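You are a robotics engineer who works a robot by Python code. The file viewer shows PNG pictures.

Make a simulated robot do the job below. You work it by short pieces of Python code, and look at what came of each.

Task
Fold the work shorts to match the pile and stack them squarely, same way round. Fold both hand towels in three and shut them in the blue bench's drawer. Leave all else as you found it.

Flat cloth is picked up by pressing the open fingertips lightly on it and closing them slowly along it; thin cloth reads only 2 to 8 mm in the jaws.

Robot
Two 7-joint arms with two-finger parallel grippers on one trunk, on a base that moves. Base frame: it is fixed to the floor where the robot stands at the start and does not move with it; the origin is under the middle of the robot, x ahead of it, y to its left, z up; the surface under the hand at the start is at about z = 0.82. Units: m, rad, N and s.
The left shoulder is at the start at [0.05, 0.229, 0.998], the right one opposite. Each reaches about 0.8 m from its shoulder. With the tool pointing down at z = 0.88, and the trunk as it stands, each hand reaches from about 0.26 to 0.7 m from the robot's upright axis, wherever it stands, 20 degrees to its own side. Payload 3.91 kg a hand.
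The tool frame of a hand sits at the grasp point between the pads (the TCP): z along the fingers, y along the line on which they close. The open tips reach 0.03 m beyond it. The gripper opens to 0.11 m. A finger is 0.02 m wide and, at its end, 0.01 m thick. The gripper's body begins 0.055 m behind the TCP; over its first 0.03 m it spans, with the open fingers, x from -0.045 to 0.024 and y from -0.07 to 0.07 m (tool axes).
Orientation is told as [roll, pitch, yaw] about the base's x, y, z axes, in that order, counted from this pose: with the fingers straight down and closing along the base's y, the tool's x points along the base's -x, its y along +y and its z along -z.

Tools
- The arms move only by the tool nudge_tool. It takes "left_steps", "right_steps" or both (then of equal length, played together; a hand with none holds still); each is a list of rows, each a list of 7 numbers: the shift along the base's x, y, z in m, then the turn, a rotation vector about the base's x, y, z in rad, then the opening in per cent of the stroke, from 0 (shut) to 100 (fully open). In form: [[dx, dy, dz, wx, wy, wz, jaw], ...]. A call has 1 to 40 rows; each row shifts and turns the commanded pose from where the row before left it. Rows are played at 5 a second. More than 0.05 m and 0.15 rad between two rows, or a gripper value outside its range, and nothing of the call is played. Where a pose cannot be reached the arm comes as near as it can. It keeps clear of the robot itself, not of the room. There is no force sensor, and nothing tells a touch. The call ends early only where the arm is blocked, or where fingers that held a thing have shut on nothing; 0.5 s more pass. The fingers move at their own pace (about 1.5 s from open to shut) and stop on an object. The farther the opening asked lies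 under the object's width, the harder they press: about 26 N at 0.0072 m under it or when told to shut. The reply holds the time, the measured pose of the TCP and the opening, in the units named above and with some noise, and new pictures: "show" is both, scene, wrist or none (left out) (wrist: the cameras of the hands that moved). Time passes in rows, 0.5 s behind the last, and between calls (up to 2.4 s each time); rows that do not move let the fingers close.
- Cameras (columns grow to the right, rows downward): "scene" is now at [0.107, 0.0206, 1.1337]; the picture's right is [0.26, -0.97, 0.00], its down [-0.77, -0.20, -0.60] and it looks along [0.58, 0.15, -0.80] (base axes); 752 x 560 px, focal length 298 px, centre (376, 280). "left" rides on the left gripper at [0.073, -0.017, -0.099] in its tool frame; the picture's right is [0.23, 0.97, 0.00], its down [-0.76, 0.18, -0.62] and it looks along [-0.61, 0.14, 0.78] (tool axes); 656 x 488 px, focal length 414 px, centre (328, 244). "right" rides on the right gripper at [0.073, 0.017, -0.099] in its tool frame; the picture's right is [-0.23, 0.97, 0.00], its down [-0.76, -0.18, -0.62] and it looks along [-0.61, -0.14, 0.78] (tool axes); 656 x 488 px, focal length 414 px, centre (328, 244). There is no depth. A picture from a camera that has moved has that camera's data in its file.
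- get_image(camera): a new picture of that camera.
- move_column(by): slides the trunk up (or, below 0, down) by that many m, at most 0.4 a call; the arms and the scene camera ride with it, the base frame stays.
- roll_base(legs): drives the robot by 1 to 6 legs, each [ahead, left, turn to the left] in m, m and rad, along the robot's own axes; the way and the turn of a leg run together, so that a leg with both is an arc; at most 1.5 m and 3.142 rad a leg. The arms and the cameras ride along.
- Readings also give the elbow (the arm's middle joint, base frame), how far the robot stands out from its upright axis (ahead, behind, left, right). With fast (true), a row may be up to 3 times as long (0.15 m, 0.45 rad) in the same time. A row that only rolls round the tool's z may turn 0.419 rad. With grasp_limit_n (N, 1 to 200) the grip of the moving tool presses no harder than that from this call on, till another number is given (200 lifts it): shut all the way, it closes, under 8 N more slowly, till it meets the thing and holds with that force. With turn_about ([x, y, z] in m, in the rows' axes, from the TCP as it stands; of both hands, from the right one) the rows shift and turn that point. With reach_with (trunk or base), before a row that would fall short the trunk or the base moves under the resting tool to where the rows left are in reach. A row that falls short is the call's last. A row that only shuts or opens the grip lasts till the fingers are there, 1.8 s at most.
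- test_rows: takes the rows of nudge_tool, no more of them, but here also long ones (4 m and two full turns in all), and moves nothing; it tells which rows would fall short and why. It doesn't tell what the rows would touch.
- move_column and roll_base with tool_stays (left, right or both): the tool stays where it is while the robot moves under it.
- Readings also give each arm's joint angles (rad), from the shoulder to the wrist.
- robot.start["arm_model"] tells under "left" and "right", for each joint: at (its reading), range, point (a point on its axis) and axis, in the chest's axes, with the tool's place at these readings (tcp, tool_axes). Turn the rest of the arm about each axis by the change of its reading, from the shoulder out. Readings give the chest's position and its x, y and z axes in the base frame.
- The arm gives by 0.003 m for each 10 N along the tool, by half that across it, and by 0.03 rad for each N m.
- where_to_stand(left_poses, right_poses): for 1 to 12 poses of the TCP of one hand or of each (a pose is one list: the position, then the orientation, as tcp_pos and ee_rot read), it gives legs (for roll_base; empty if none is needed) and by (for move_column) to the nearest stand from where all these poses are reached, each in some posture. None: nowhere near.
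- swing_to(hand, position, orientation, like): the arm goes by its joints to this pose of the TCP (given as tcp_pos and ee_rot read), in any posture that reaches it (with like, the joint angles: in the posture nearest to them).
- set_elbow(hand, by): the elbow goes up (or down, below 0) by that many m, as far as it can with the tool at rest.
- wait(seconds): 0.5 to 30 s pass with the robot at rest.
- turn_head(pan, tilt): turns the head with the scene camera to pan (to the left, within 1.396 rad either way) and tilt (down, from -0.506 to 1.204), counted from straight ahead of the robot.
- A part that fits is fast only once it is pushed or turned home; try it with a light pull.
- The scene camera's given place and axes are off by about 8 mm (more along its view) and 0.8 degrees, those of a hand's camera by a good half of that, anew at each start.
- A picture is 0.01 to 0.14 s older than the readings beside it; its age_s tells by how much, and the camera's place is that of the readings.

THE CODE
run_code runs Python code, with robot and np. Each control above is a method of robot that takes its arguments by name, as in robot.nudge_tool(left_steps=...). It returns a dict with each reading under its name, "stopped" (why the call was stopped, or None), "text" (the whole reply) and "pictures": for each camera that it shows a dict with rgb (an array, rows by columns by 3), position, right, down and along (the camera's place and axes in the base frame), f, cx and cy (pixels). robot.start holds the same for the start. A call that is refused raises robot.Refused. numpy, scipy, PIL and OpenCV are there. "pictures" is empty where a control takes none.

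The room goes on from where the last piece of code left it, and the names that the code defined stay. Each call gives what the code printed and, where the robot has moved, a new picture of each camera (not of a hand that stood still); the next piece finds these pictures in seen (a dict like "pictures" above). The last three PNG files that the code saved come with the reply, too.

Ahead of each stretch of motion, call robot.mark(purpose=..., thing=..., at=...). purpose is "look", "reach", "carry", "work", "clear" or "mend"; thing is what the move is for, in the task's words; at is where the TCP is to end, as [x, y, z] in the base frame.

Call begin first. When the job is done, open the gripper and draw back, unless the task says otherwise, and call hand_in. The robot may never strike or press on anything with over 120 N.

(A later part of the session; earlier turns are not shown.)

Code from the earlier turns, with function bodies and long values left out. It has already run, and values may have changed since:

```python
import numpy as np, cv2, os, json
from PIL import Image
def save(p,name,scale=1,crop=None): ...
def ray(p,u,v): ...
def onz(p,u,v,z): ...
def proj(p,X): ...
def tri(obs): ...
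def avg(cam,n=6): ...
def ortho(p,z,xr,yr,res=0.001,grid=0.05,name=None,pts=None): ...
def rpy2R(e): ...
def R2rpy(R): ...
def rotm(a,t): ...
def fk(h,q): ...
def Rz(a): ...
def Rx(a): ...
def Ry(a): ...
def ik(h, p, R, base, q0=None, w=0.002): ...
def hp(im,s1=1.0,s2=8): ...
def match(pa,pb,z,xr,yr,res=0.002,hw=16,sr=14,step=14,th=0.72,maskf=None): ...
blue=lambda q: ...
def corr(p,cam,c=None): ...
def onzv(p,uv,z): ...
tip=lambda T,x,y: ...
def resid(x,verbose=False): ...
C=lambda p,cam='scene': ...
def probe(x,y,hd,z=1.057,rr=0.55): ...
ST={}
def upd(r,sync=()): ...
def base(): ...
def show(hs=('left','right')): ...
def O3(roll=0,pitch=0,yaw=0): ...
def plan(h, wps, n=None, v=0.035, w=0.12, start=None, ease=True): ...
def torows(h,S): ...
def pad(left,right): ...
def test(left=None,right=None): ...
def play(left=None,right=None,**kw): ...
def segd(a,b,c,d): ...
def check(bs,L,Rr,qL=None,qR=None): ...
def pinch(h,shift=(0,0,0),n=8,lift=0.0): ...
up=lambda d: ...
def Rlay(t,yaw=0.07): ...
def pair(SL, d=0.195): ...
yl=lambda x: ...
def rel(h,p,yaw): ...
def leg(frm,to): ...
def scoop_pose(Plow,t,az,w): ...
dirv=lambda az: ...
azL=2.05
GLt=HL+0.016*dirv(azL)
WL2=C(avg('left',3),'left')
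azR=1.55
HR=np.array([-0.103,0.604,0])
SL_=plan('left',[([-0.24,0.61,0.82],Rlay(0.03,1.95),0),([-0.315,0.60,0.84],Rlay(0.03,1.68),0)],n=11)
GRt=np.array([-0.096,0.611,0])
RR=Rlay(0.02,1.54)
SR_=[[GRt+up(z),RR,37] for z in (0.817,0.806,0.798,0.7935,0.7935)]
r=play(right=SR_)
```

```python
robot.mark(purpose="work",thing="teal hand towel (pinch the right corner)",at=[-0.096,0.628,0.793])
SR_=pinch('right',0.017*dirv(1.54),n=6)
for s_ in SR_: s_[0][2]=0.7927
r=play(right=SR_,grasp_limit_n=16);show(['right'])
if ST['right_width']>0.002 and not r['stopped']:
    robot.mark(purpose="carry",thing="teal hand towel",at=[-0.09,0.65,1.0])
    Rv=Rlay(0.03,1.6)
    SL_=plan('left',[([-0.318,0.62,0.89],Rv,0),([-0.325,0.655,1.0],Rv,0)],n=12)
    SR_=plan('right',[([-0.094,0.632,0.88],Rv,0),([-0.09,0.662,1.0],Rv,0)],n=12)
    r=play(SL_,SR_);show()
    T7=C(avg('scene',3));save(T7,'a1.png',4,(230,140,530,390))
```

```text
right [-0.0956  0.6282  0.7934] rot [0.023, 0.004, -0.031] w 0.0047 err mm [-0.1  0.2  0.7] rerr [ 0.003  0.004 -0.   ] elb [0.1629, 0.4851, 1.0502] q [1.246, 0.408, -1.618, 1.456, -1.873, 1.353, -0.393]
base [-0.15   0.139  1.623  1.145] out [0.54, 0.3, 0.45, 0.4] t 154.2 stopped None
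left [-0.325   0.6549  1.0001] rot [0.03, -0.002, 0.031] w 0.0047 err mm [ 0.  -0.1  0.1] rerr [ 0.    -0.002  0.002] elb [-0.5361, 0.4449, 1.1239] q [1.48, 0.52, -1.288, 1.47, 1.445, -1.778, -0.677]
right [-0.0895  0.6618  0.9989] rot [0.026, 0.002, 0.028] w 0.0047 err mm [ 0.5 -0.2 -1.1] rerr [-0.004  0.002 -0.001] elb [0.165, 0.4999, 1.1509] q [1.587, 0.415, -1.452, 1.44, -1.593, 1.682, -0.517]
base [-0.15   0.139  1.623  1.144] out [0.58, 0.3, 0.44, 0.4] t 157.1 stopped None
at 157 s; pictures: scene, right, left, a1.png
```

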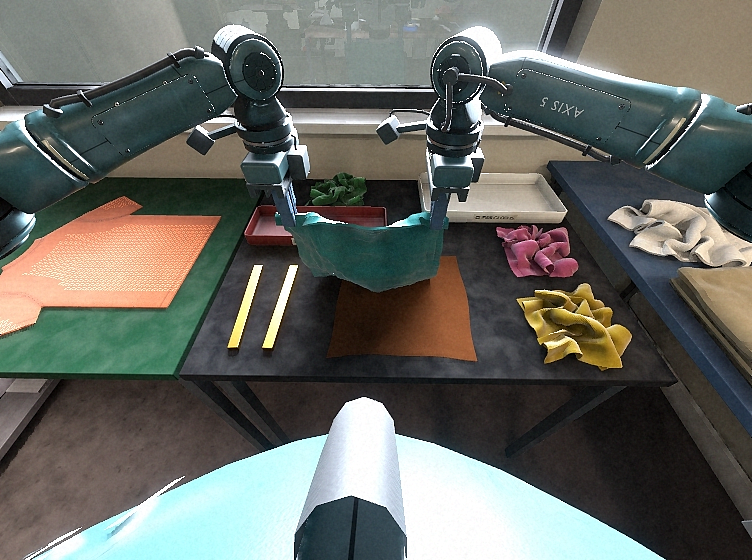

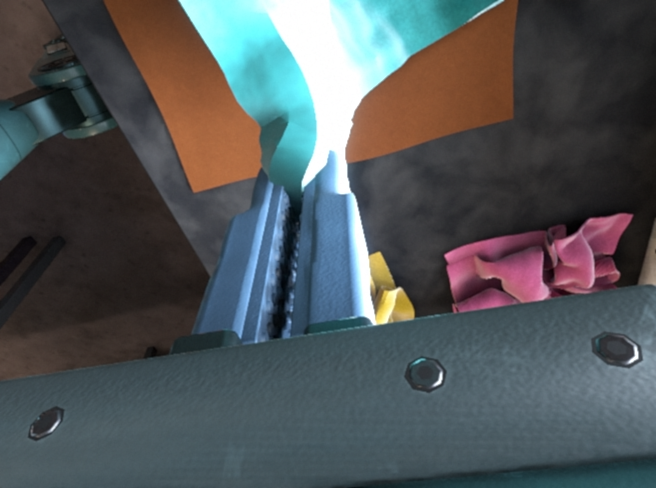

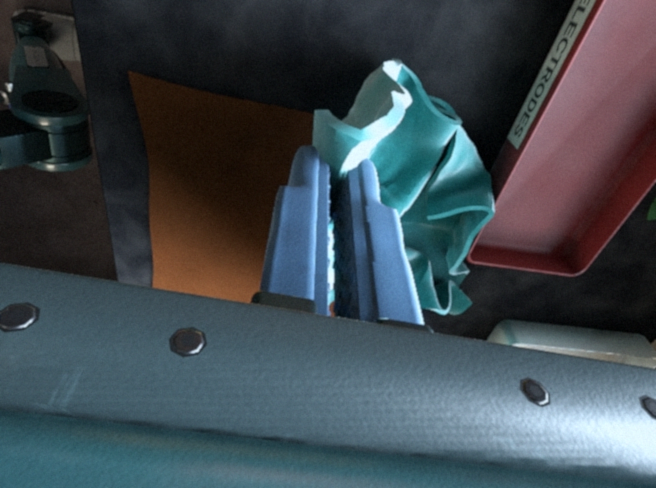

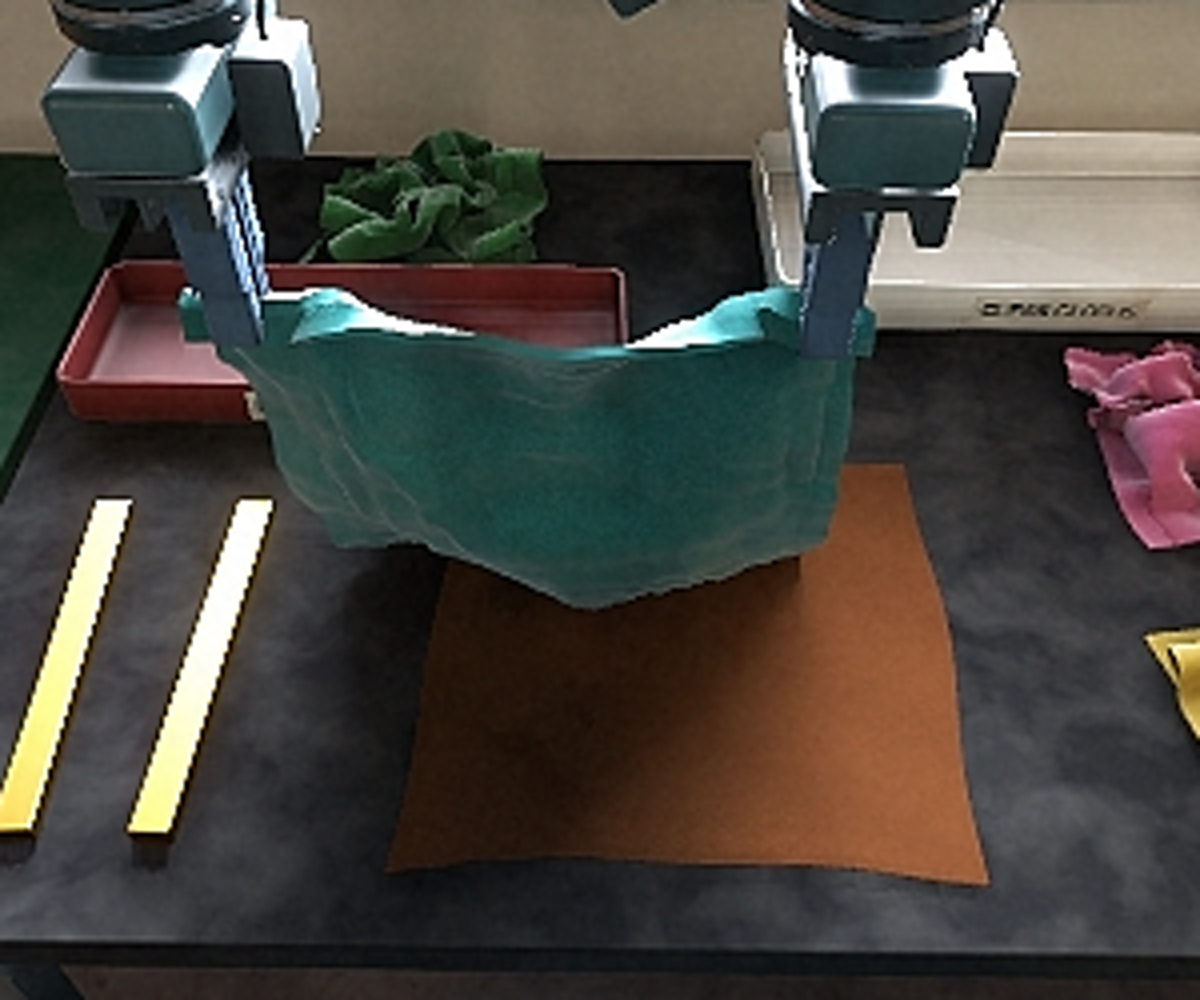

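```python
robot.mark(purpose="carry",thing="teal hand towel",at=[-0.08,0.63,1.38])
r=robot.move_column(by=0.125);upd(r,('left','right'))
Rv=Rlay(0.8,1.623)
SL_=plan('left',[([-0.322,0.665,1.25],Rlay(0.45,1.61),0),([-0.305,0.62,1.375],Rv,0)],n=14)
SR_=plan('right',[([-0.075,0.675,1.25],Rlay(0.45,1.61),0),([-0.055,0.633,1.375],Rv,0)],n=14)
r=test(SL_,SR_)
if 'every row' in r['text']:
    r=play(SL_,SR_);show()
    r=robot.turn_head(pan=0.0,tilt=0.55);upd(r)
def hangview(Qs,name,ztop=None,h=0.65):
    pL=np.array(ST['left_tcp_pos'])+0.03*rpy2R(ST['left_ee_rot'])[:,2];pR=np.array(ST['right_tcp_pos'])+0.03*rpy2R(ST['right_ee_rot'])[:,2]
    e=pR-pL;e[2]=0;d=np.linalg.norm(e);e/=d;zt=pL[2]+0.05;res=0.0007
    Z,S_=np.meshgrid(np.arange(zt,zt-h,-res),np.arange(-0.1,d+0.1,res),indexing='ij')
    uv=proj(Qs,np.stack([pL[0]+S_*e[0],pL[1]+S_*e[1],Z],-1)).astype(np.float32)
    im=cv2.remap(np.ascontiguousarray(Qs['rgb']),uv[...,0],uv[...,1],cv2.INTER_CUBIC);ov=im.copy()
    for k in np.arange(0,h-0.05,0.05):
        r_=int((k+0.05)/res);cv2.line(ov,(0,r_),(im.shape[1],r_),(255,255,255),1);cv2.putText(im,'%.2f'%k,(2,r_-2),0,0.4,(255,255,0),1)
    for k in np.arange(-0.05,d+0.1,0.05):
        c_=int((k+0.1)/res);cv2.line(ov,(c_,0),(c_,im.shape[0]),(255,255,255),1);cv2.putText(im,'%.2f'%k,(c_+2,12),0,0.4,(255,255,0),1)
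    Image.fromarray(cv2.addWeighted(ov,0.3,im,0.7,0)).save(name);print('tips',pL,pR,d)
T7=C(avg('scene',2));hangview(T7,'a1.png')
```

```text
TEST 14 every row is in reach
left [-0.3044  0.6187  1.3764] rot [0.799, 0.003, 0.049] w 0.0047 err mm [ 0.6 -1.3  1.4] rerr [-0.001  0.003 -0.003] elb [-0.5541, 0.415, 1.3681] q [1.92, 0.592, -1.171, 1.85, 1.248, -1.791, -0.431]
right [-0.0551  0.6321  1.3766] rot [0.801, -0.002, 0.054] w 0.0047 err mm [-0.1 -0.9  1.6] rerr [ 0.001 -0.002  0.002] elb [0.2219, 0.4501, 1.3859] q [2.007, 0.609, -1.278, 1.854, -1.84, 1.73, -0.387]
base [-0.15   0.139  1.623  1.269] out [0.52, 0.3, 0.45, 0.46] t 162.8 stopped None
tips [-0.3057148   0.64084998  1.35485589] [-0.05662098  0.65401243  1.35492037] 0.24944133592805867
at 164 s; pictures: scene, right, left, a1.png
```

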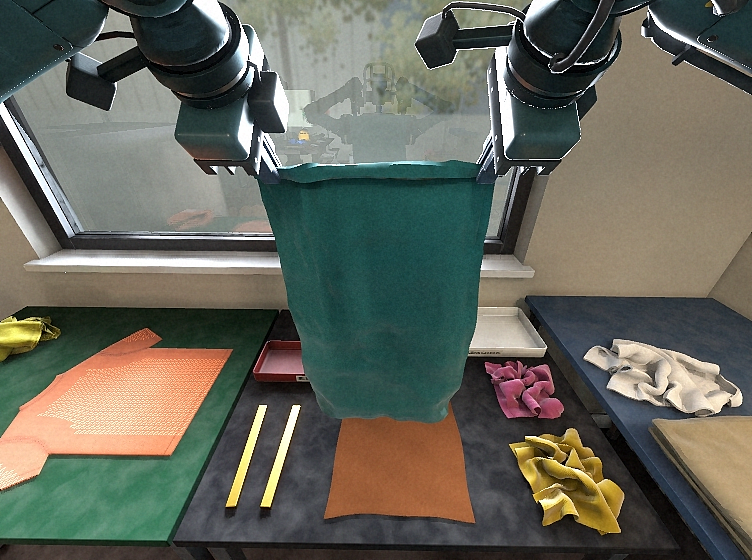

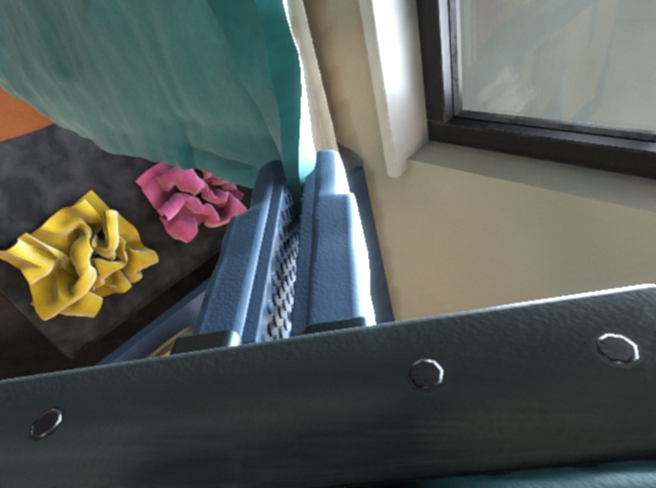

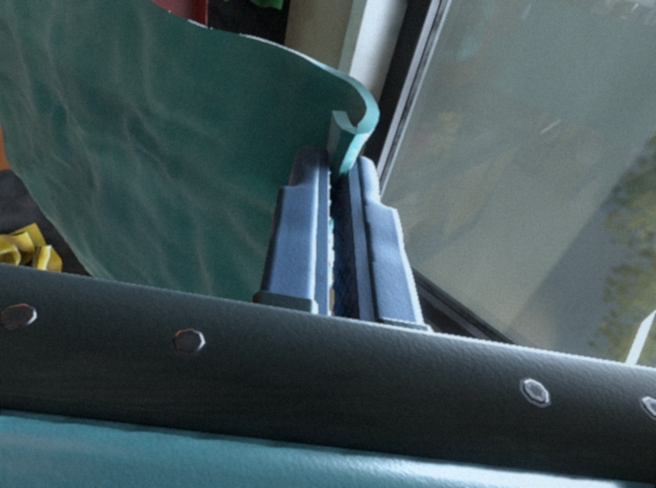

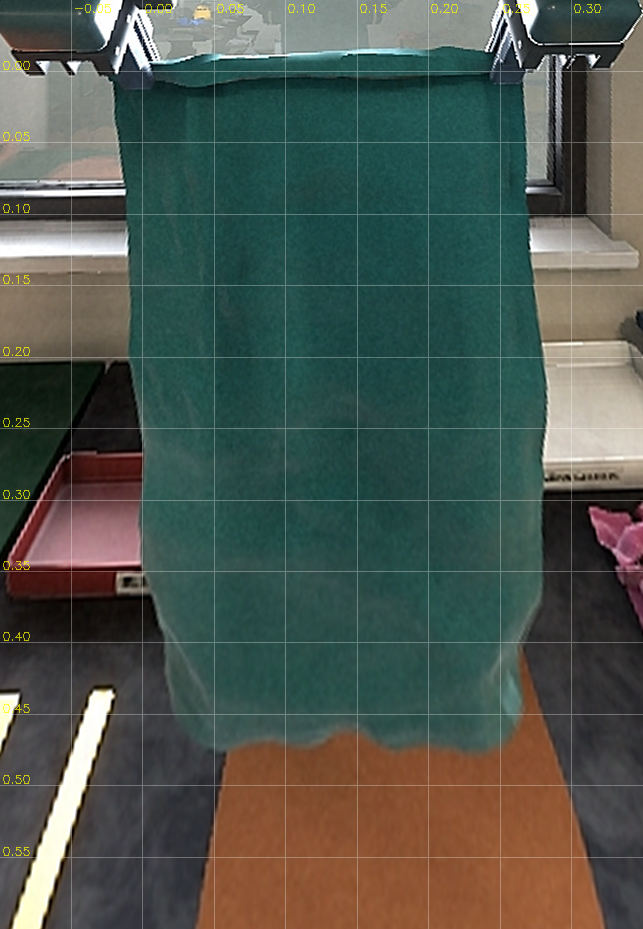

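```python
robot.mark(purpose="carry",thing="teal hand towel (to the blue bench)",at=[0.55,-0.15,1.376])
w1=(-0.12,0.02,0.45);w2=(0.06,-0.06,0.065)
r=robot.roll_base(legs=[leg(ST['robot x, y, heading'],w1),leg(w1,w2)]);upd(r,('left','right'));show()
AZ=0.065
def two(mid,t,d,az=None):
    az=AZ if az is None else az
    R=Rlay(t,az);l=np.array([-np.sin(az),np.cos(az),0]);return (np.array(mid)+l*d/2,R),(np.array(mid)-l*d/2,R)
Y0=-0.11
yc=lambda x:Y0+(x-0.55)*AZ
for bs,ps in (((0.06,-0.06,0.065,1.14),((0.80,1.335,1.15),(0.6,1.14,0.9),(0.45,1.0,0.5),(0.36,0.95,0.25),(0.43,0.92,0.1))),((0.16,-0.055,0.065,1.14),((0.53,0.96,0),(0.615,0.87,-0.5),(0.79,0.853,0),(0.62,0.98,0.3),(0.485,0.88,0.6)))):
    q=(ST['left_joint angles'],ST['right_joint angles'])
    for x,z,t in ps:
        print(x,z,t);q=check(bs,*two([x,yc(x),z],t,0.255),*q)
```

```text
left [0.5397 0.0952 1.3759] rot [0.8, 0.004, -1.515] w 0.0047 err mm [0. 0. 0.] rerr [0. 0. 0.] elb [0.3331, 0.344, 1.3681] q [1.918, 0.592, -1.171, 1.85, 1.246, -1.789, -0.431]
right [ 0.5539 -0.1543  1.3761] rot [0.803, -0.004, -1.511] w 0.0047 err mm [0. 0. 0.] rerr [0. 0. 0.] elb [0.3721, -0.432, 1.3861] q [2.007, 0.609, -1.279, 1.855, -1.841, 1.73, -0.389]
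base [ 0.06  -0.062  0.063  1.269] out [0.52, 0.3, 0.45, 0.46] t 169.4 stopped None
0.8 1.335 1.15
  left err 0.0004 q [ 2.02 -0.15 -1.35  0.32  1.02 -1.02 -1.02] elb [0.37 0.12 1.28] S-W 0.608
  right err 0.0001 q [ 1.99  0.33 -1.37  0.76 -2.04  1.04 -1.09] elb [ 0.4  -0.35  1.26] S-W 0.581
  min dist 0.255
0.6 1.14 0.9
  left err 0.0001 q [ 1.83  0.42 -1.48  1.84  0.96 -1.55 -0.18] elb [0.37 0.3  1.22] S-W 0.401
  right err 0.0 q [ 1.82  0.93 -1.47  2.02 -2.11  1.37 -0.44] elb [ 0.33 -0.51  1.19] S-W 0.358
  min dist 0.255
0.45 1.0 0.5
  left err 0.0 q [ 1.65  0.44 -1.54  2.22  1.17 -1.68  0.18] elb [0.38 0.3  1.16] S-W 0.307
  right err 0.0 q [ 1.69  1.1  -1.58  2.44 -1.95  1.48 -0.21] elb [ 0.3  -0.54  1.16] S-W 0.247
  min dist 0.255
0.36 0.95 0.25
  left err 0.0 q [ 1.53  0.4  -1.56  2.36  1.31 -1.68  0.37] elb [0.38 0.29 1.13] S-W 0.27
  right err 0.0283 q [ 1.52  1.1  -1.53  2.47 -1.74  1.57 -0.19] elb [ 0.3  -0.54  1.13] S-W 0.238
  min dist 0.254
0.43 0.92 0.1
  left err 0.0 q [ 1.47  0.45 -1.57  2.05  1.37 -1.58  0.03] elb [0.37 0.31 1.11] S-W 0.35
  right err 0.0 q [ 1.47  1.03 -1.57  2.25 -1.76  1.5  -0.34] elb [ 0.32 -0.53  1.12] S-W 0.299
  min dist 0.255
0.53 0.96 0
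  left err 0.0 q [ 1.45  0.44 -1.41  2.    1.51 -1.72 -0.03] elb [0.47 0.31 1.11] S-W 0.364
  right err 0.0 q [ 1.56  1.   -1.53  2.18 -1.55  1.6  -0.38] elb [ 0.43 -0.52  1.14] S-W 0.317
  min dist 0.255
0.615 0.87 -0.5
  left err 0.0 q [ 1.28  0.21 -1.41  1.15  1.68 -1.83 -0.6 ] elb [0.49 0.24 1.05] S-W 0.534
  right err 0.0 q [ 1.37  0.62 -1.58  1.34 -1.37  1.78 -0.83] elb [ 0.49 -0.43  1.09] S-W 0.503
  min dist 0.255
0.79 0.853 0
  left err 0.0007 q [ 1.4  -0.2  -1.55  0.21  1.49 -1.42 -1.16] elb [0.5  0.12 1.09] S-W 0.611
  right err 0.0001 q [ 1.42  0.32 -1.62  0.72 -1.59  1.4  -1.16] elb [ 0.53 -0.34  1.09] S-W 0.585
  min dist 0.255
0.62 0.98 0.3
  left err 0.0001 q [ 1.52  0.43 -1.45  1.87  1.26 -1.64 -0.16] elb [0.48 0.31 1.13] S-W 0.395
  right err 0.0 q [ 1.57  0.94 -1.5   2.05 -1.8   1.5  -0.46] elb [ 0.44 -0.51  1.14] S-W 0.351
  min dist 0.255
0.485 0.88 0.6
  left err 0.0 q [ 1.26  0.37 -1.77  2.38  0.6  -1.82  0.39] elb [0.47 0.29 1.05] S-W 0.265
  right err 0.0398 q [ 1.05  1.07 -1.53  2.47 -2.57  1.47 -0.1 ] elb [ 0.39 -0.53  1.06] S-W 0.238
  min dist 0.248
at 169 s; pictures: scene, right, left
```

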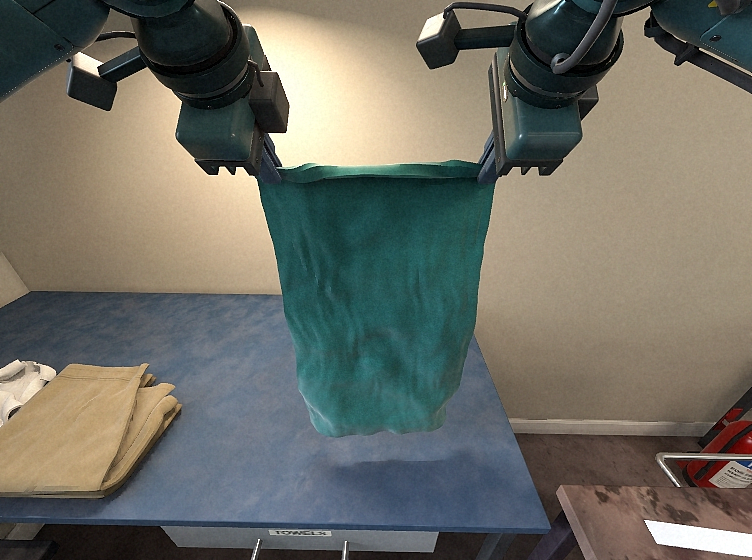

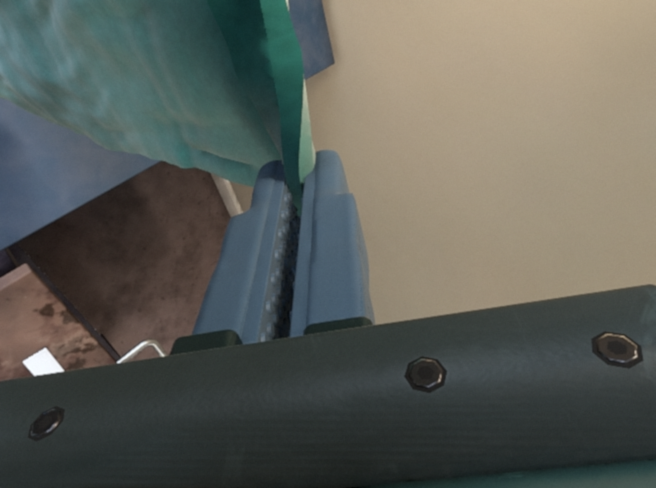

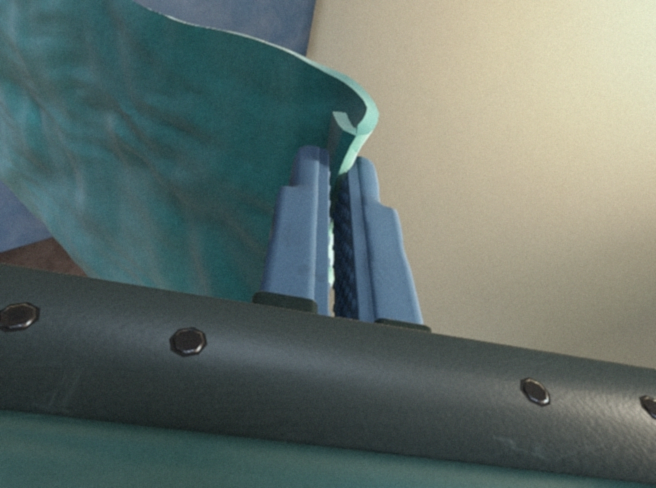

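```python
Y0=-0.095
def plan2(wps,n=None,**kw):
    # wps: (x,z,tilt,spread,jaw) of the midpoint between the hands, along the bench normal
    L=[];R_=[]
    for x,z,t,d,j in wps:
        a,b=two([x,yc(x),z],t,d);L.append((a[0],a[1],j));R_.append((b[0],b[1],j))
    if n is None: n=max(len(plan('left',L,**kw)),len(plan('right',R_,**kw)))
    return plan('left',L,n=n,**kw),plan('right',R_,n=n,**kw)
SL_,SR_=plan2([(0.70,1.375,1.0,0.253,0),(0.815,1.355,1.12,0.255,0)],n=14)
r=test(SL_,SR_)
if 'every row' in r['text']:
    robot.mark(purpose="carry",thing="teal hand towel (lay it flat on the bench)",at=[0.37,0.02,0.95])
    r=play(SL_,SR_)
    SL_,SR_=plan2([(0.76,1.30,1.1,0.255,0),(0.62,1.2,0.95,0.255,0),(0.49,1.15,0.65,0.255,0)],n=20)
    r=test(SL_,SR_)
    if 'every row' in r['text']:
        r=play(SL_,SR_);show()
```

```text
TEST 14 every row is in reach
TEST 20 every row is in reach
left [0.4814 0.0277 1.1502] rot [0.654, -0.002, -1.51] w 0.0044 err mm [-0.3 -0.6  0.2] rerr [-0.002 -0.004 -0.004] elb [0.3679, 0.3189, 1.26] q [1.525, 0.497, -1.412, 2.208, 0.958, -1.759, 0.026]
right [ 0.4975 -0.2255  1.1501] rot [0.658, 0.005, -1.506] w 0.0047 err mm [-0.8  0.6  0.1] rerr [ 0.006 -0.008 -0.   ] elb [0.321, -0.527, 1.274] q [1.581, 1.012, -1.454, 2.379, -2.117, 1.51, -0.208]
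base [ 0.06  -0.061  0.063  1.27 ] out [0.46, 0.3, 0.42, 0.54] t 179.9 stopped None
at 180 s; pictures: scene, right, left
```

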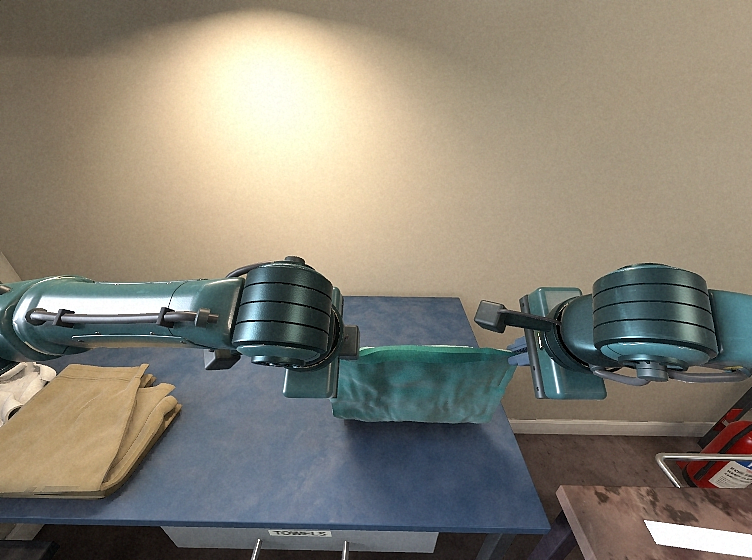

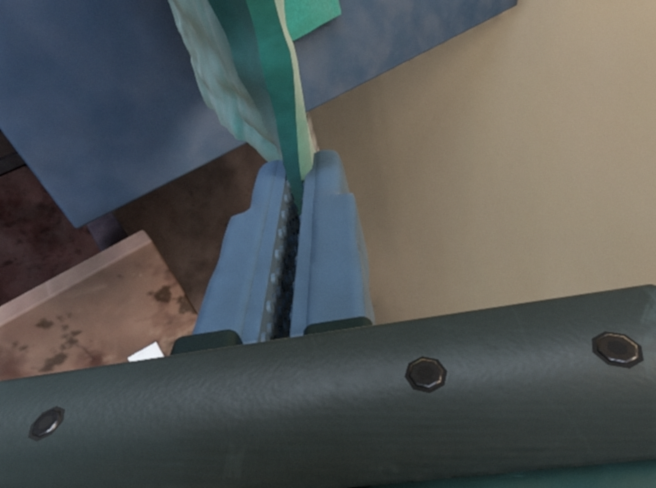

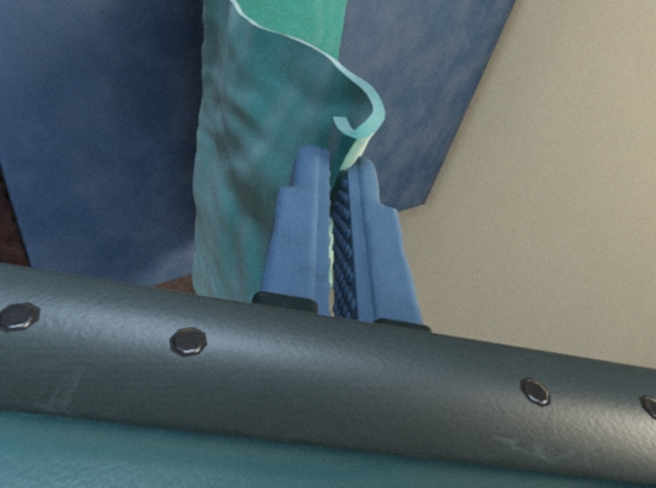

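```python
W=C(avg('right',2),'right');WL=C(avg('left',2),'left')
print(onz(W,341,13,0.824),onz(WL,340,50,0.824),onz(WL,346,2,0.824))
```

```text
[ 0.76798429 -0.22739767  0.824     ] [ 0.76966057 -0.00837588  0.824     ] [0.75839306 0.04143501 0.824     ]
at 181 s; pictures: none, as the robot has not moved
```

```python
robot.mark(purpose="work",thing="teal hand towel (fold the near third over)",at=[0.572,0.03,0.872])
r=robot.move_column(by=-0.13);upd(r,('left','right'))
SL_,SR_=plan2([(0.455,0.975,0.3,0.255,0),(0.505,0.94,-0.1,0.255,0),(0.555,0.895,-0.4,0.255,0),(0.57,0.871,-0.5,0.255,0)],n=17)
r=test(SL_,SR_)
if 'every row' in r['text']:
    r=play(SL_,SR_);show()
    r=robot.turn_head(pan=-0.08,tilt=0.8);upd(r)
    Q=C(avg('scene',3));ortho(Q,0.828,(0.36,0.86),(-0.33,0.15),res=0.0006,grid=0.02,name='a1.png')
```

```text
TEST 17 every row is in reach
left [0.5608 0.0326 0.8708] rot [-0.506, 0.0, -1.506] w 0.0042 err mm [-0.9 -0.9 -0.2] rerr [-0.     0.006 -0.   ] elb [0.396, 0.1921, 1.0649] q [1.312, 0.072, -1.384, 0.752, 1.595, -1.89, -0.86]
right [ 0.5773 -0.2194  0.87  ] rot [-0.503, -0.002, -1.506] w 0.0047 err mm [-1.   1.5 -1. ] rerr [-0.002  0.003 -0.   ] elb [0.4179, -0.372, 1.0839] q [1.374, 0.407, -1.552, 0.967, -1.415, 1.845, -0.986]
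base [ 0.06  -0.061  0.063  1.14 ] out [0.66, 0.3, 0.3, 0.4] t 187.3 stopped None
at 188 s; pictures: scene, right, left, a1.png
```

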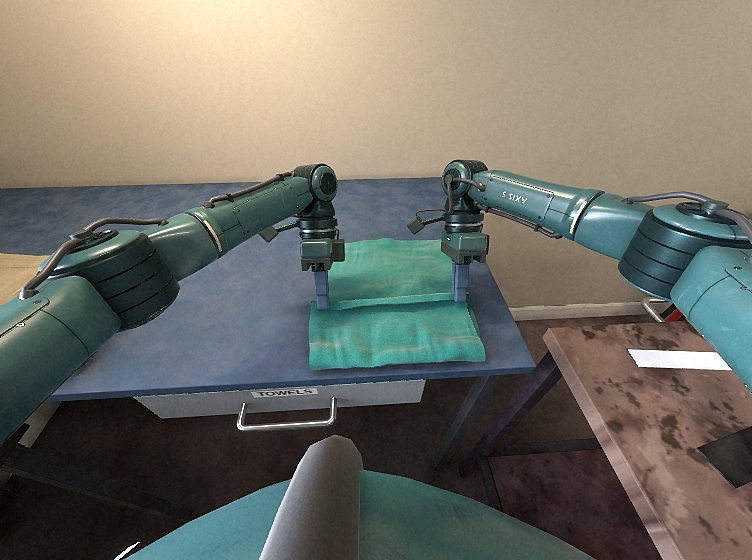

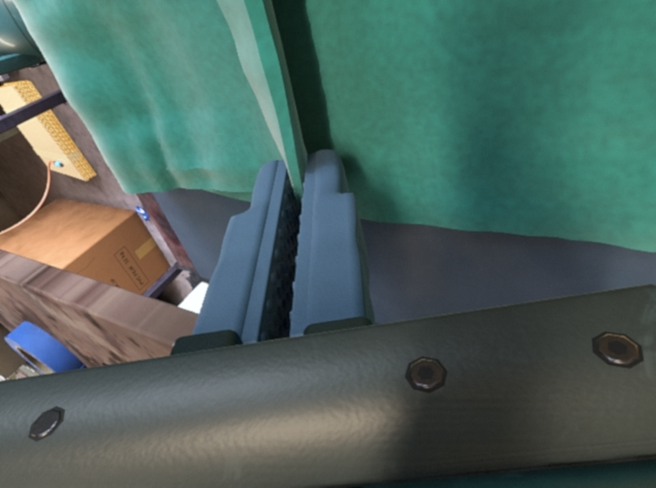

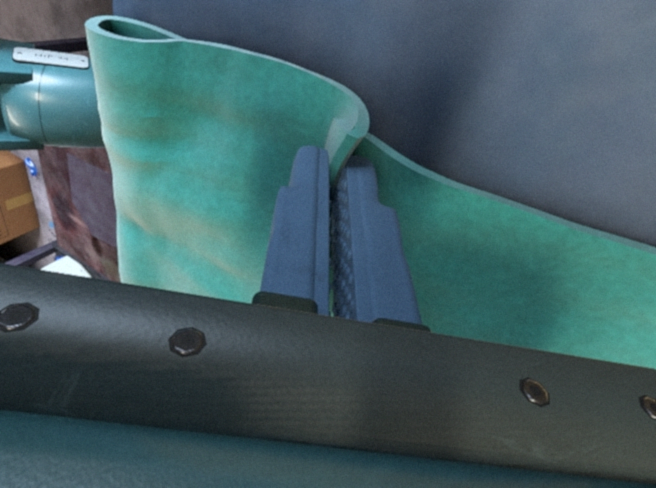

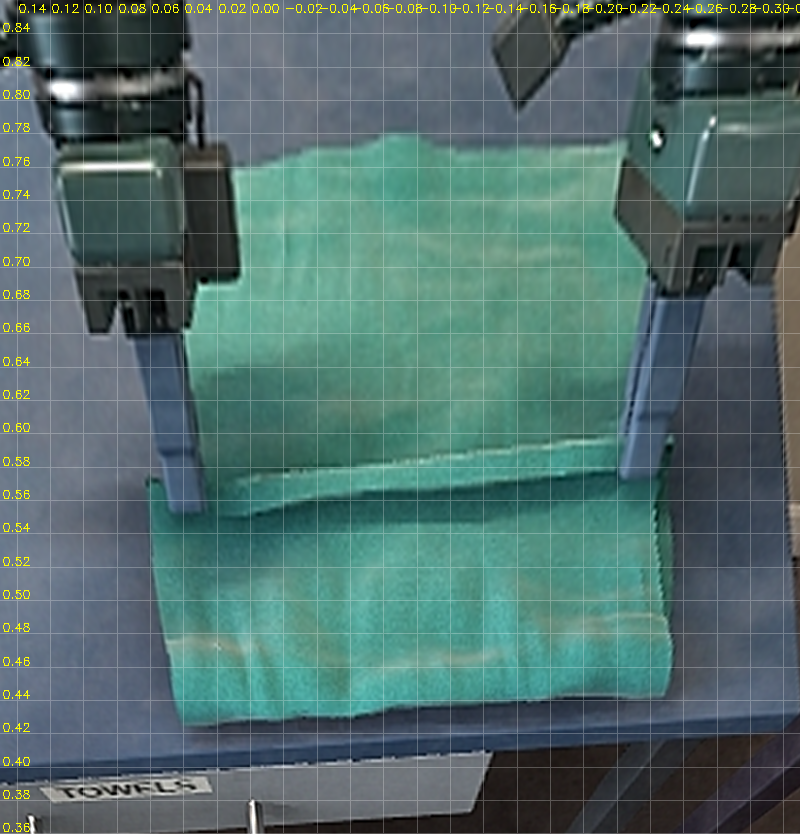

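```python
Y0=-0.102
SL_,SR_=plan2([(0.57,0.866,-0.5,0.255,0)],n=2)
play(SL_,SR_)
robot.mark(purpose="clear",thing="teal hand towel",at=[0.645,0.03,0.905])
SL_,SR_=plan2([(0.572,0.868,-0.42,0.255,18),(0.58,0.868,-0.15,0.255,30),(0.625,0.868,0.0,0.255,35),(0.65,0.905,0,0.255,37)],n=13,ease=False)
r=test(SL_,SR_)
if 'every row' in r['text']:
    r=play(SL_,SR_)
    robot.mark(purpose="reach",thing="teal hand towel (far corners)",at=[0.745,0.025,0.853])
    r=robot.roll_base(legs=[leg(ST['robot x, y, heading'],(0.14,-0.06,0.065))]);upd(r,('left','right'));show()
    Q=C(avg('scene',3));ortho(Q,0.828,(0.36,0.86),(-0.33,0.15),res=0.0006,grid=0.02,name='a1.png')
    W=C(avg('right',2),'right');WL=C(avg('left',2),'left')
    a=ortho(WL,0.824,(0.68,0.82),(-0.05,0.11),res=0.0003,grid=0.01);b=ortho(W,0.824,(0.68,0.82),(-0.29,-0.13),res=0.0003,grid=0.01)
    Image.fromarray(np.hstack([a,b])).save('a2.png')
```

```text
TEST 13 every row is in reach
left [0.7212 0.0346 0.9044] rot [0.0, 0.004, -1.503] w 0.0393 err mm [0. 0. 0.] rerr [0. 0. 0.] elb [0.479, 0.213, 1.0929] q [1.407, 0.129, -1.396, 0.911, 1.347, -1.593, -0.803]
right [ 0.738  -0.2195  0.9045] rot [0.002, -0.009, -1.505] w 0.0393 err mm [0. 0. 0.] rerr [0. 0. 0.] elb [0.4939, -0.3941, 1.113] q [1.475, 0.49, -1.546, 1.117, -1.646, 1.518, -0.942]
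base [ 0.14  -0.06   0.069  1.14 ] out [0.64, 0.3, 0.32, 0.42] t 193.6 stopped None
at 194 s; pictures: scene, right, left, a1.png, a2.png
```

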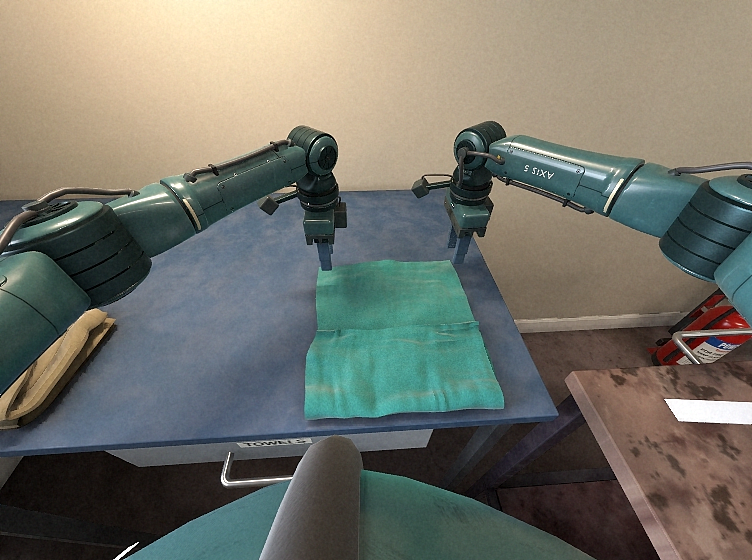

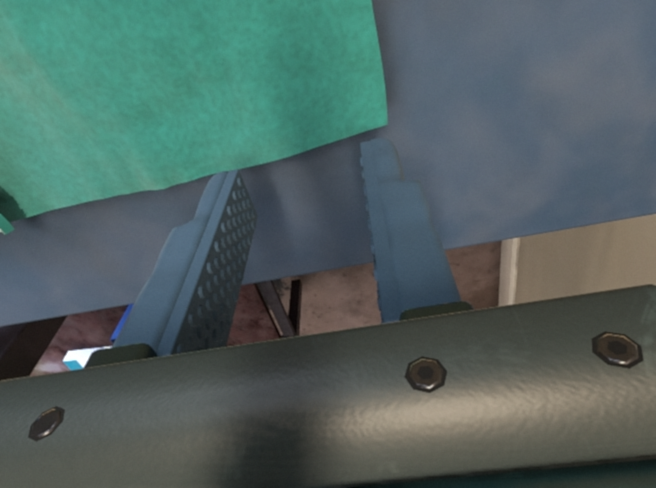

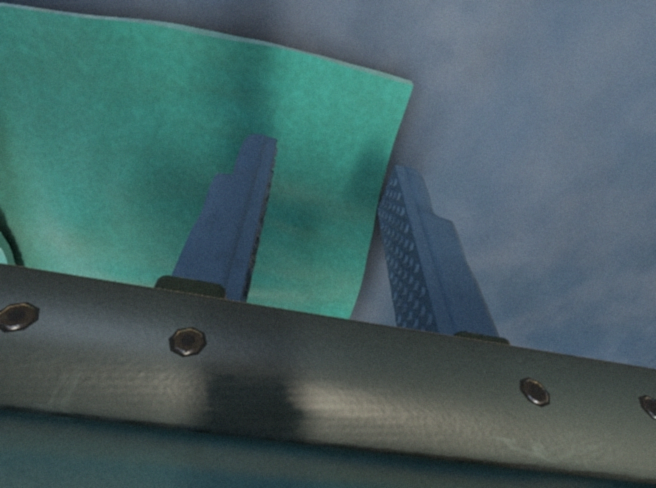

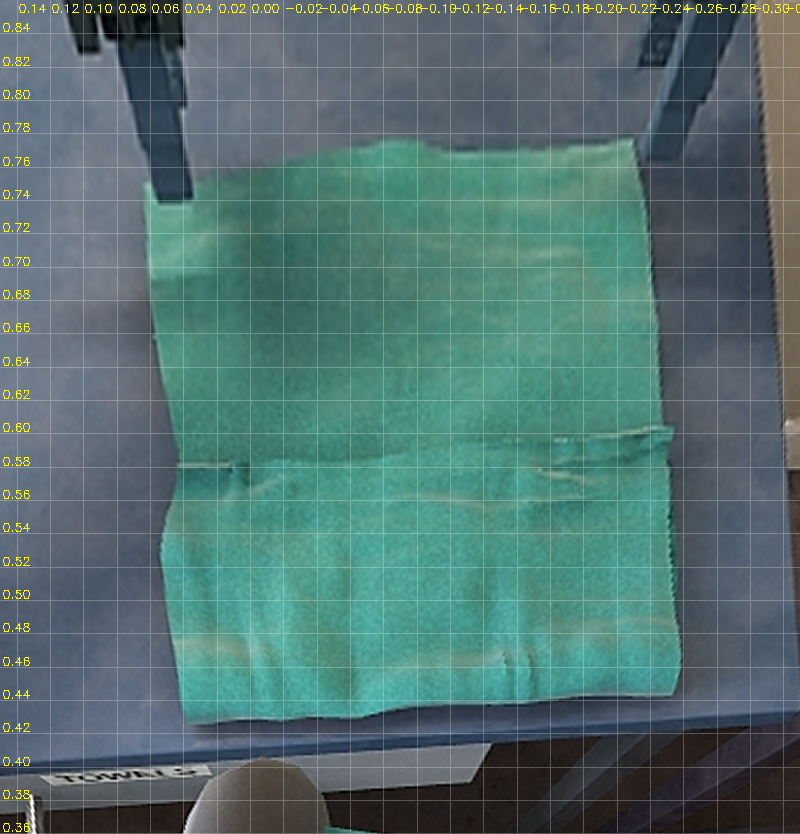

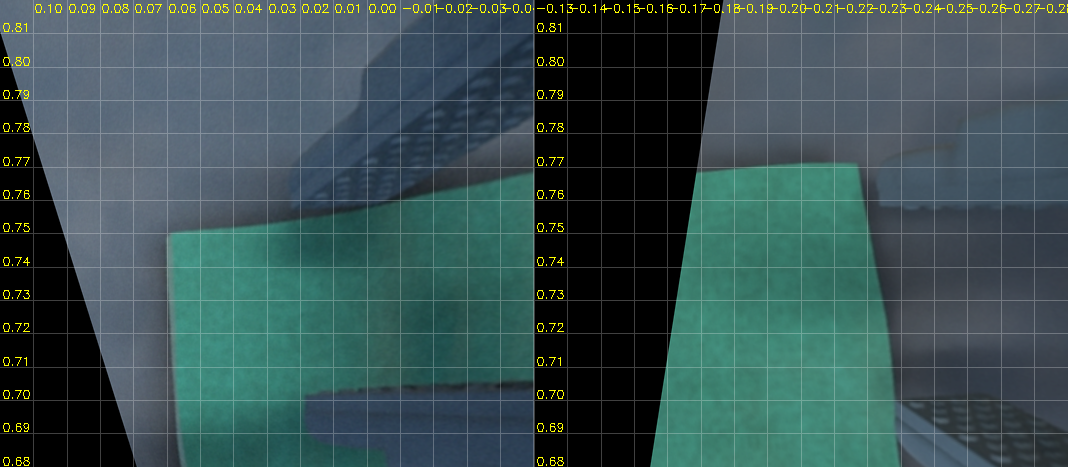

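```python
GL=np.array([0.735,0.047,0]);GR=np.array([0.754,-0.200,0]);RL=Rlay(-0.02,0.09);RR=Rlay(-0.02,0.05)
SL_=plan('left',[(GL+up(0.868),RL,37)],n=4)+[[GL+up(z),RL,37] for z in (0.858,0.8522,0.8522)]
SR_=plan('right',[(GR+up(0.868),RR,37)],n=4)+[[GR+up(z),RR,37] for z in (0.858,0.8515,0.8515)]
r=test(SL_,SR_)
if 'every row' in r['text']:
    r=play(SL_,SR_);show()
```

```text
TEST 7 every row is in reach
left [0.735  0.0469 0.8542] rot [-0.017, -0.005, -1.478] w 0.0393 err mm [ 0.  -0.1  2. ] rerr [-0.005 -0.003  0.003] elb [0.4769, 0.1949, 1.071] q [1.337, 0.072, -1.4, 0.721, 1.318, -1.508, -0.904]
right [ 0.7539 -0.1998  0.853 ] rot [-0.019, 0.0, -1.518] w 0.0393 err mm [-0.1  0.2  1.5] rerr [ 0.    -0.001  0.003] elb [0.5039, -0.3529, 1.0881] q [1.395, 0.353, -1.56, 0.892, -1.658, 1.443, -1.012]
base [ 0.14  -0.06   0.069  1.14 ] out [0.66, 0.3, 0.3, 0.38] t 195.2 stopped None
at 195 s; pictures: scene, right, left
```

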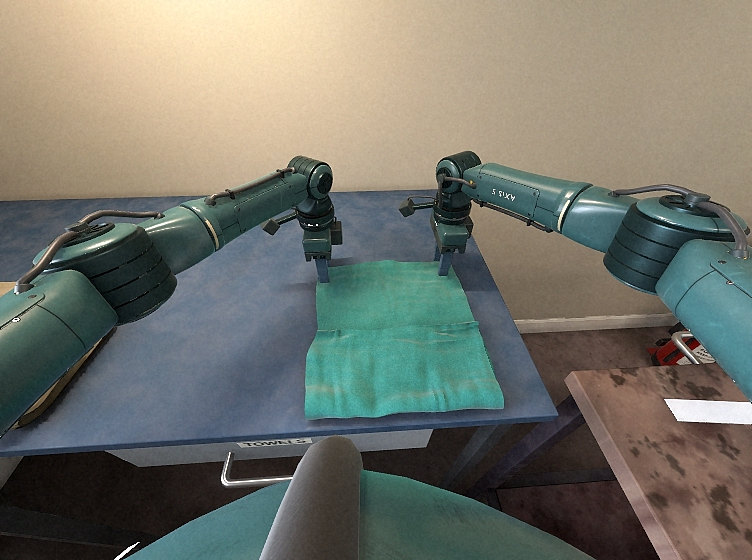

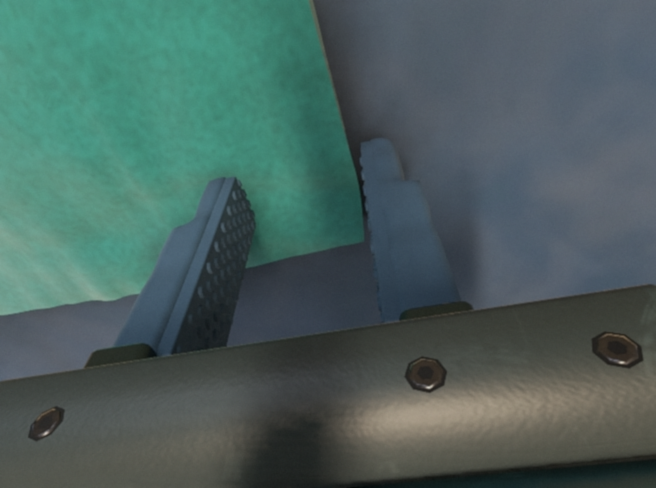

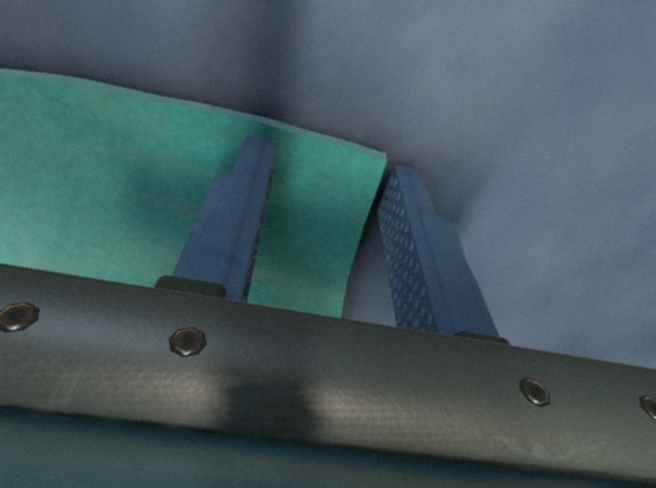

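```python
robot.mark(purpose="work",thing="teal hand towel (fold the far third over)",at=[0.455,0.02,0.88])
r=play(pinch('left',-0.017*dirv(0.09),n=6,lift=0.0005),pinch('right',-0.017*dirv(0.05),n=6));show()
if min(ST['left_width'],ST['right_width'])>0.002 and not r['stopped']:
    Y0=-0.092
    SL_,SR_=plan2([(0.712,0.90,0.0,0.248,0),(0.66,0.953,0.1,0.25,0)],n=8)
    r=play(SL_,SR_);show()
```

```text
left [0.7184 0.0447 0.8547] rot [-0.017, -0.005, -1.482] w 0.0047 err mm [ 0.3 -0.8  2. ] rerr [-0.005 -0.003 -0.001] elb [0.4741, 0.215, 1.0659] q [1.321, 0.136, -1.398, 0.878, 1.309, -1.525, -0.82]
right [ 0.7372 -0.2003  0.8532] rot [-0.019, 0.0, -1.517] w 0.0049 err mm [0.2 0.5 1.7] rerr [ 0.    -0.001  0.004] elb [0.499, -0.3732, 1.0881] q [1.391, 0.417, -1.566, 1.028, -1.667, 1.443, -0.941]
base [ 0.14  -0.06   0.069  1.14 ] out [0.65, 0.3, 0.32, 0.4] t 196.9 stopped None
left [0.6526 0.0396 0.9533] rot [0.096, -0.005, -1.505] w 0.0047 err mm [ 0.7 -0.3  0.3] rerr [-0.005  0.004  0.001] elb [0.4631, 0.283, 1.102] q [1.429, 0.361, -1.36, 1.478, 1.339, -1.669, -0.489]
right [ 0.6686 -0.2103  0.9538] rot [0.096, 0.0, -1.508] w 0.0049 err mm [ 0.5 -0.7  0.8] rerr [-0.     0.004 -0.002] elb [0.4682, -0.45, 1.132] q [1.536, 0.693, -1.51, 1.614, -1.674, 1.552, -0.648]
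base [ 0.141 -0.06   0.069  1.139] out [0.57, 0.3, 0.39, 0.48] t 199.0 stopped None
at 199 s; pictures: scene, right, left
```

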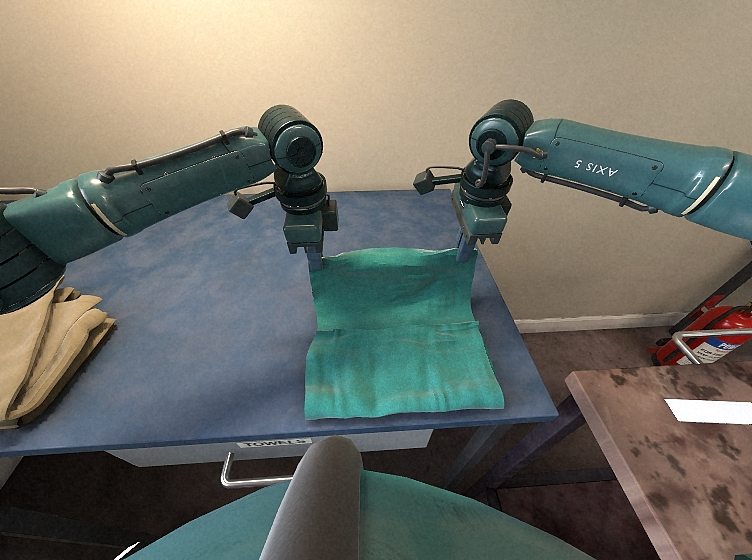

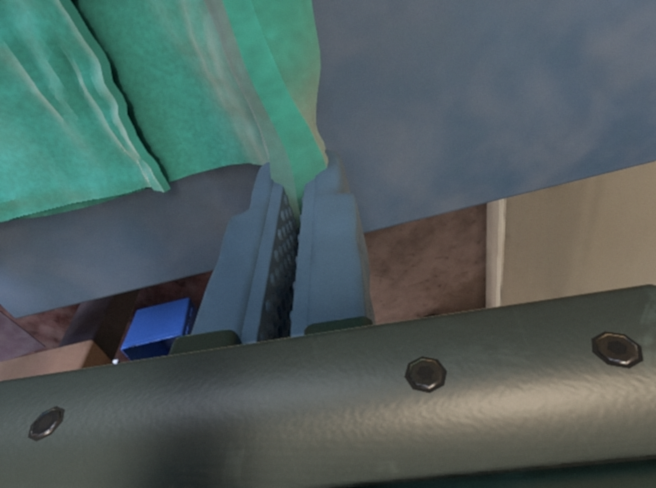

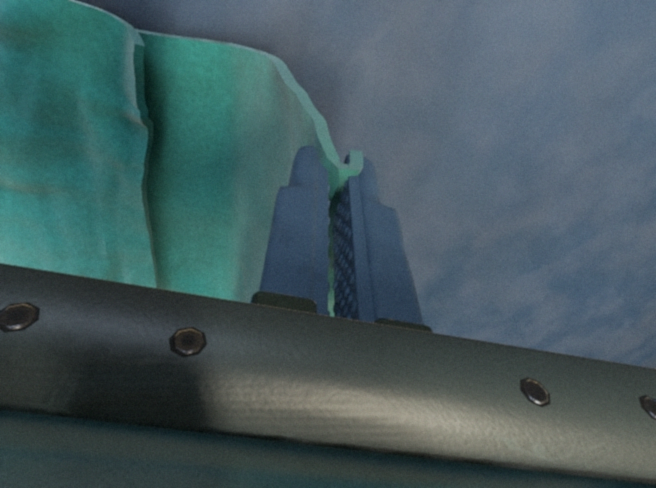

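```python
r=robot.roll_base(legs=[[-0.10,0.0,0.0]]);upd(r,('left','right'))
Y0=-0.097
SL_,SR_=plan2([(0.505,0.932,0.35,0.251,0),(0.464,0.879,0.55,0.252,0)],n=9)
r=test(SL_,SR_)
if 'every row' in r['text']:
    r=play(SL_,SR_);show()
    Q=C(avg('scene',3));ortho(Q,0.835,(0.36,0.7),(-0.33,0.15),res=0.0006,grid=0.02,name='a1.png')
```

```text
TEST 9 every row is in reach
left [0.4571 0.0227 0.8786] rot [0.546, -0.002, -1.503] w 0.0047 err mm [ 1.3 -0.4 -0.4] rerr [-0.002  0.004  0.003] elb [0.331, 0.3162, 1.05] q [1.248, 0.506, -1.592, 2.11, 0.691, -1.585, 0.04]
right [ 0.4717 -0.2285  0.8792] rot [0.544, -0.002, -1.506] w 0.0047 err mm [-0.5 -0.2  0.2] rerr [-0.002  0.006 -0.   ] elb [0.304, -0.5229, 1.0881] q [1.307, 0.972, -1.662, 2.278, -2.431, 1.337, -0.133]
base [ 0.039 -0.066  0.063  1.139] out [0.45, 0.3, 0.42, 0.54] t 203.4 stopped None
at 203 s; pictures: scene, right, left, a1.png
```

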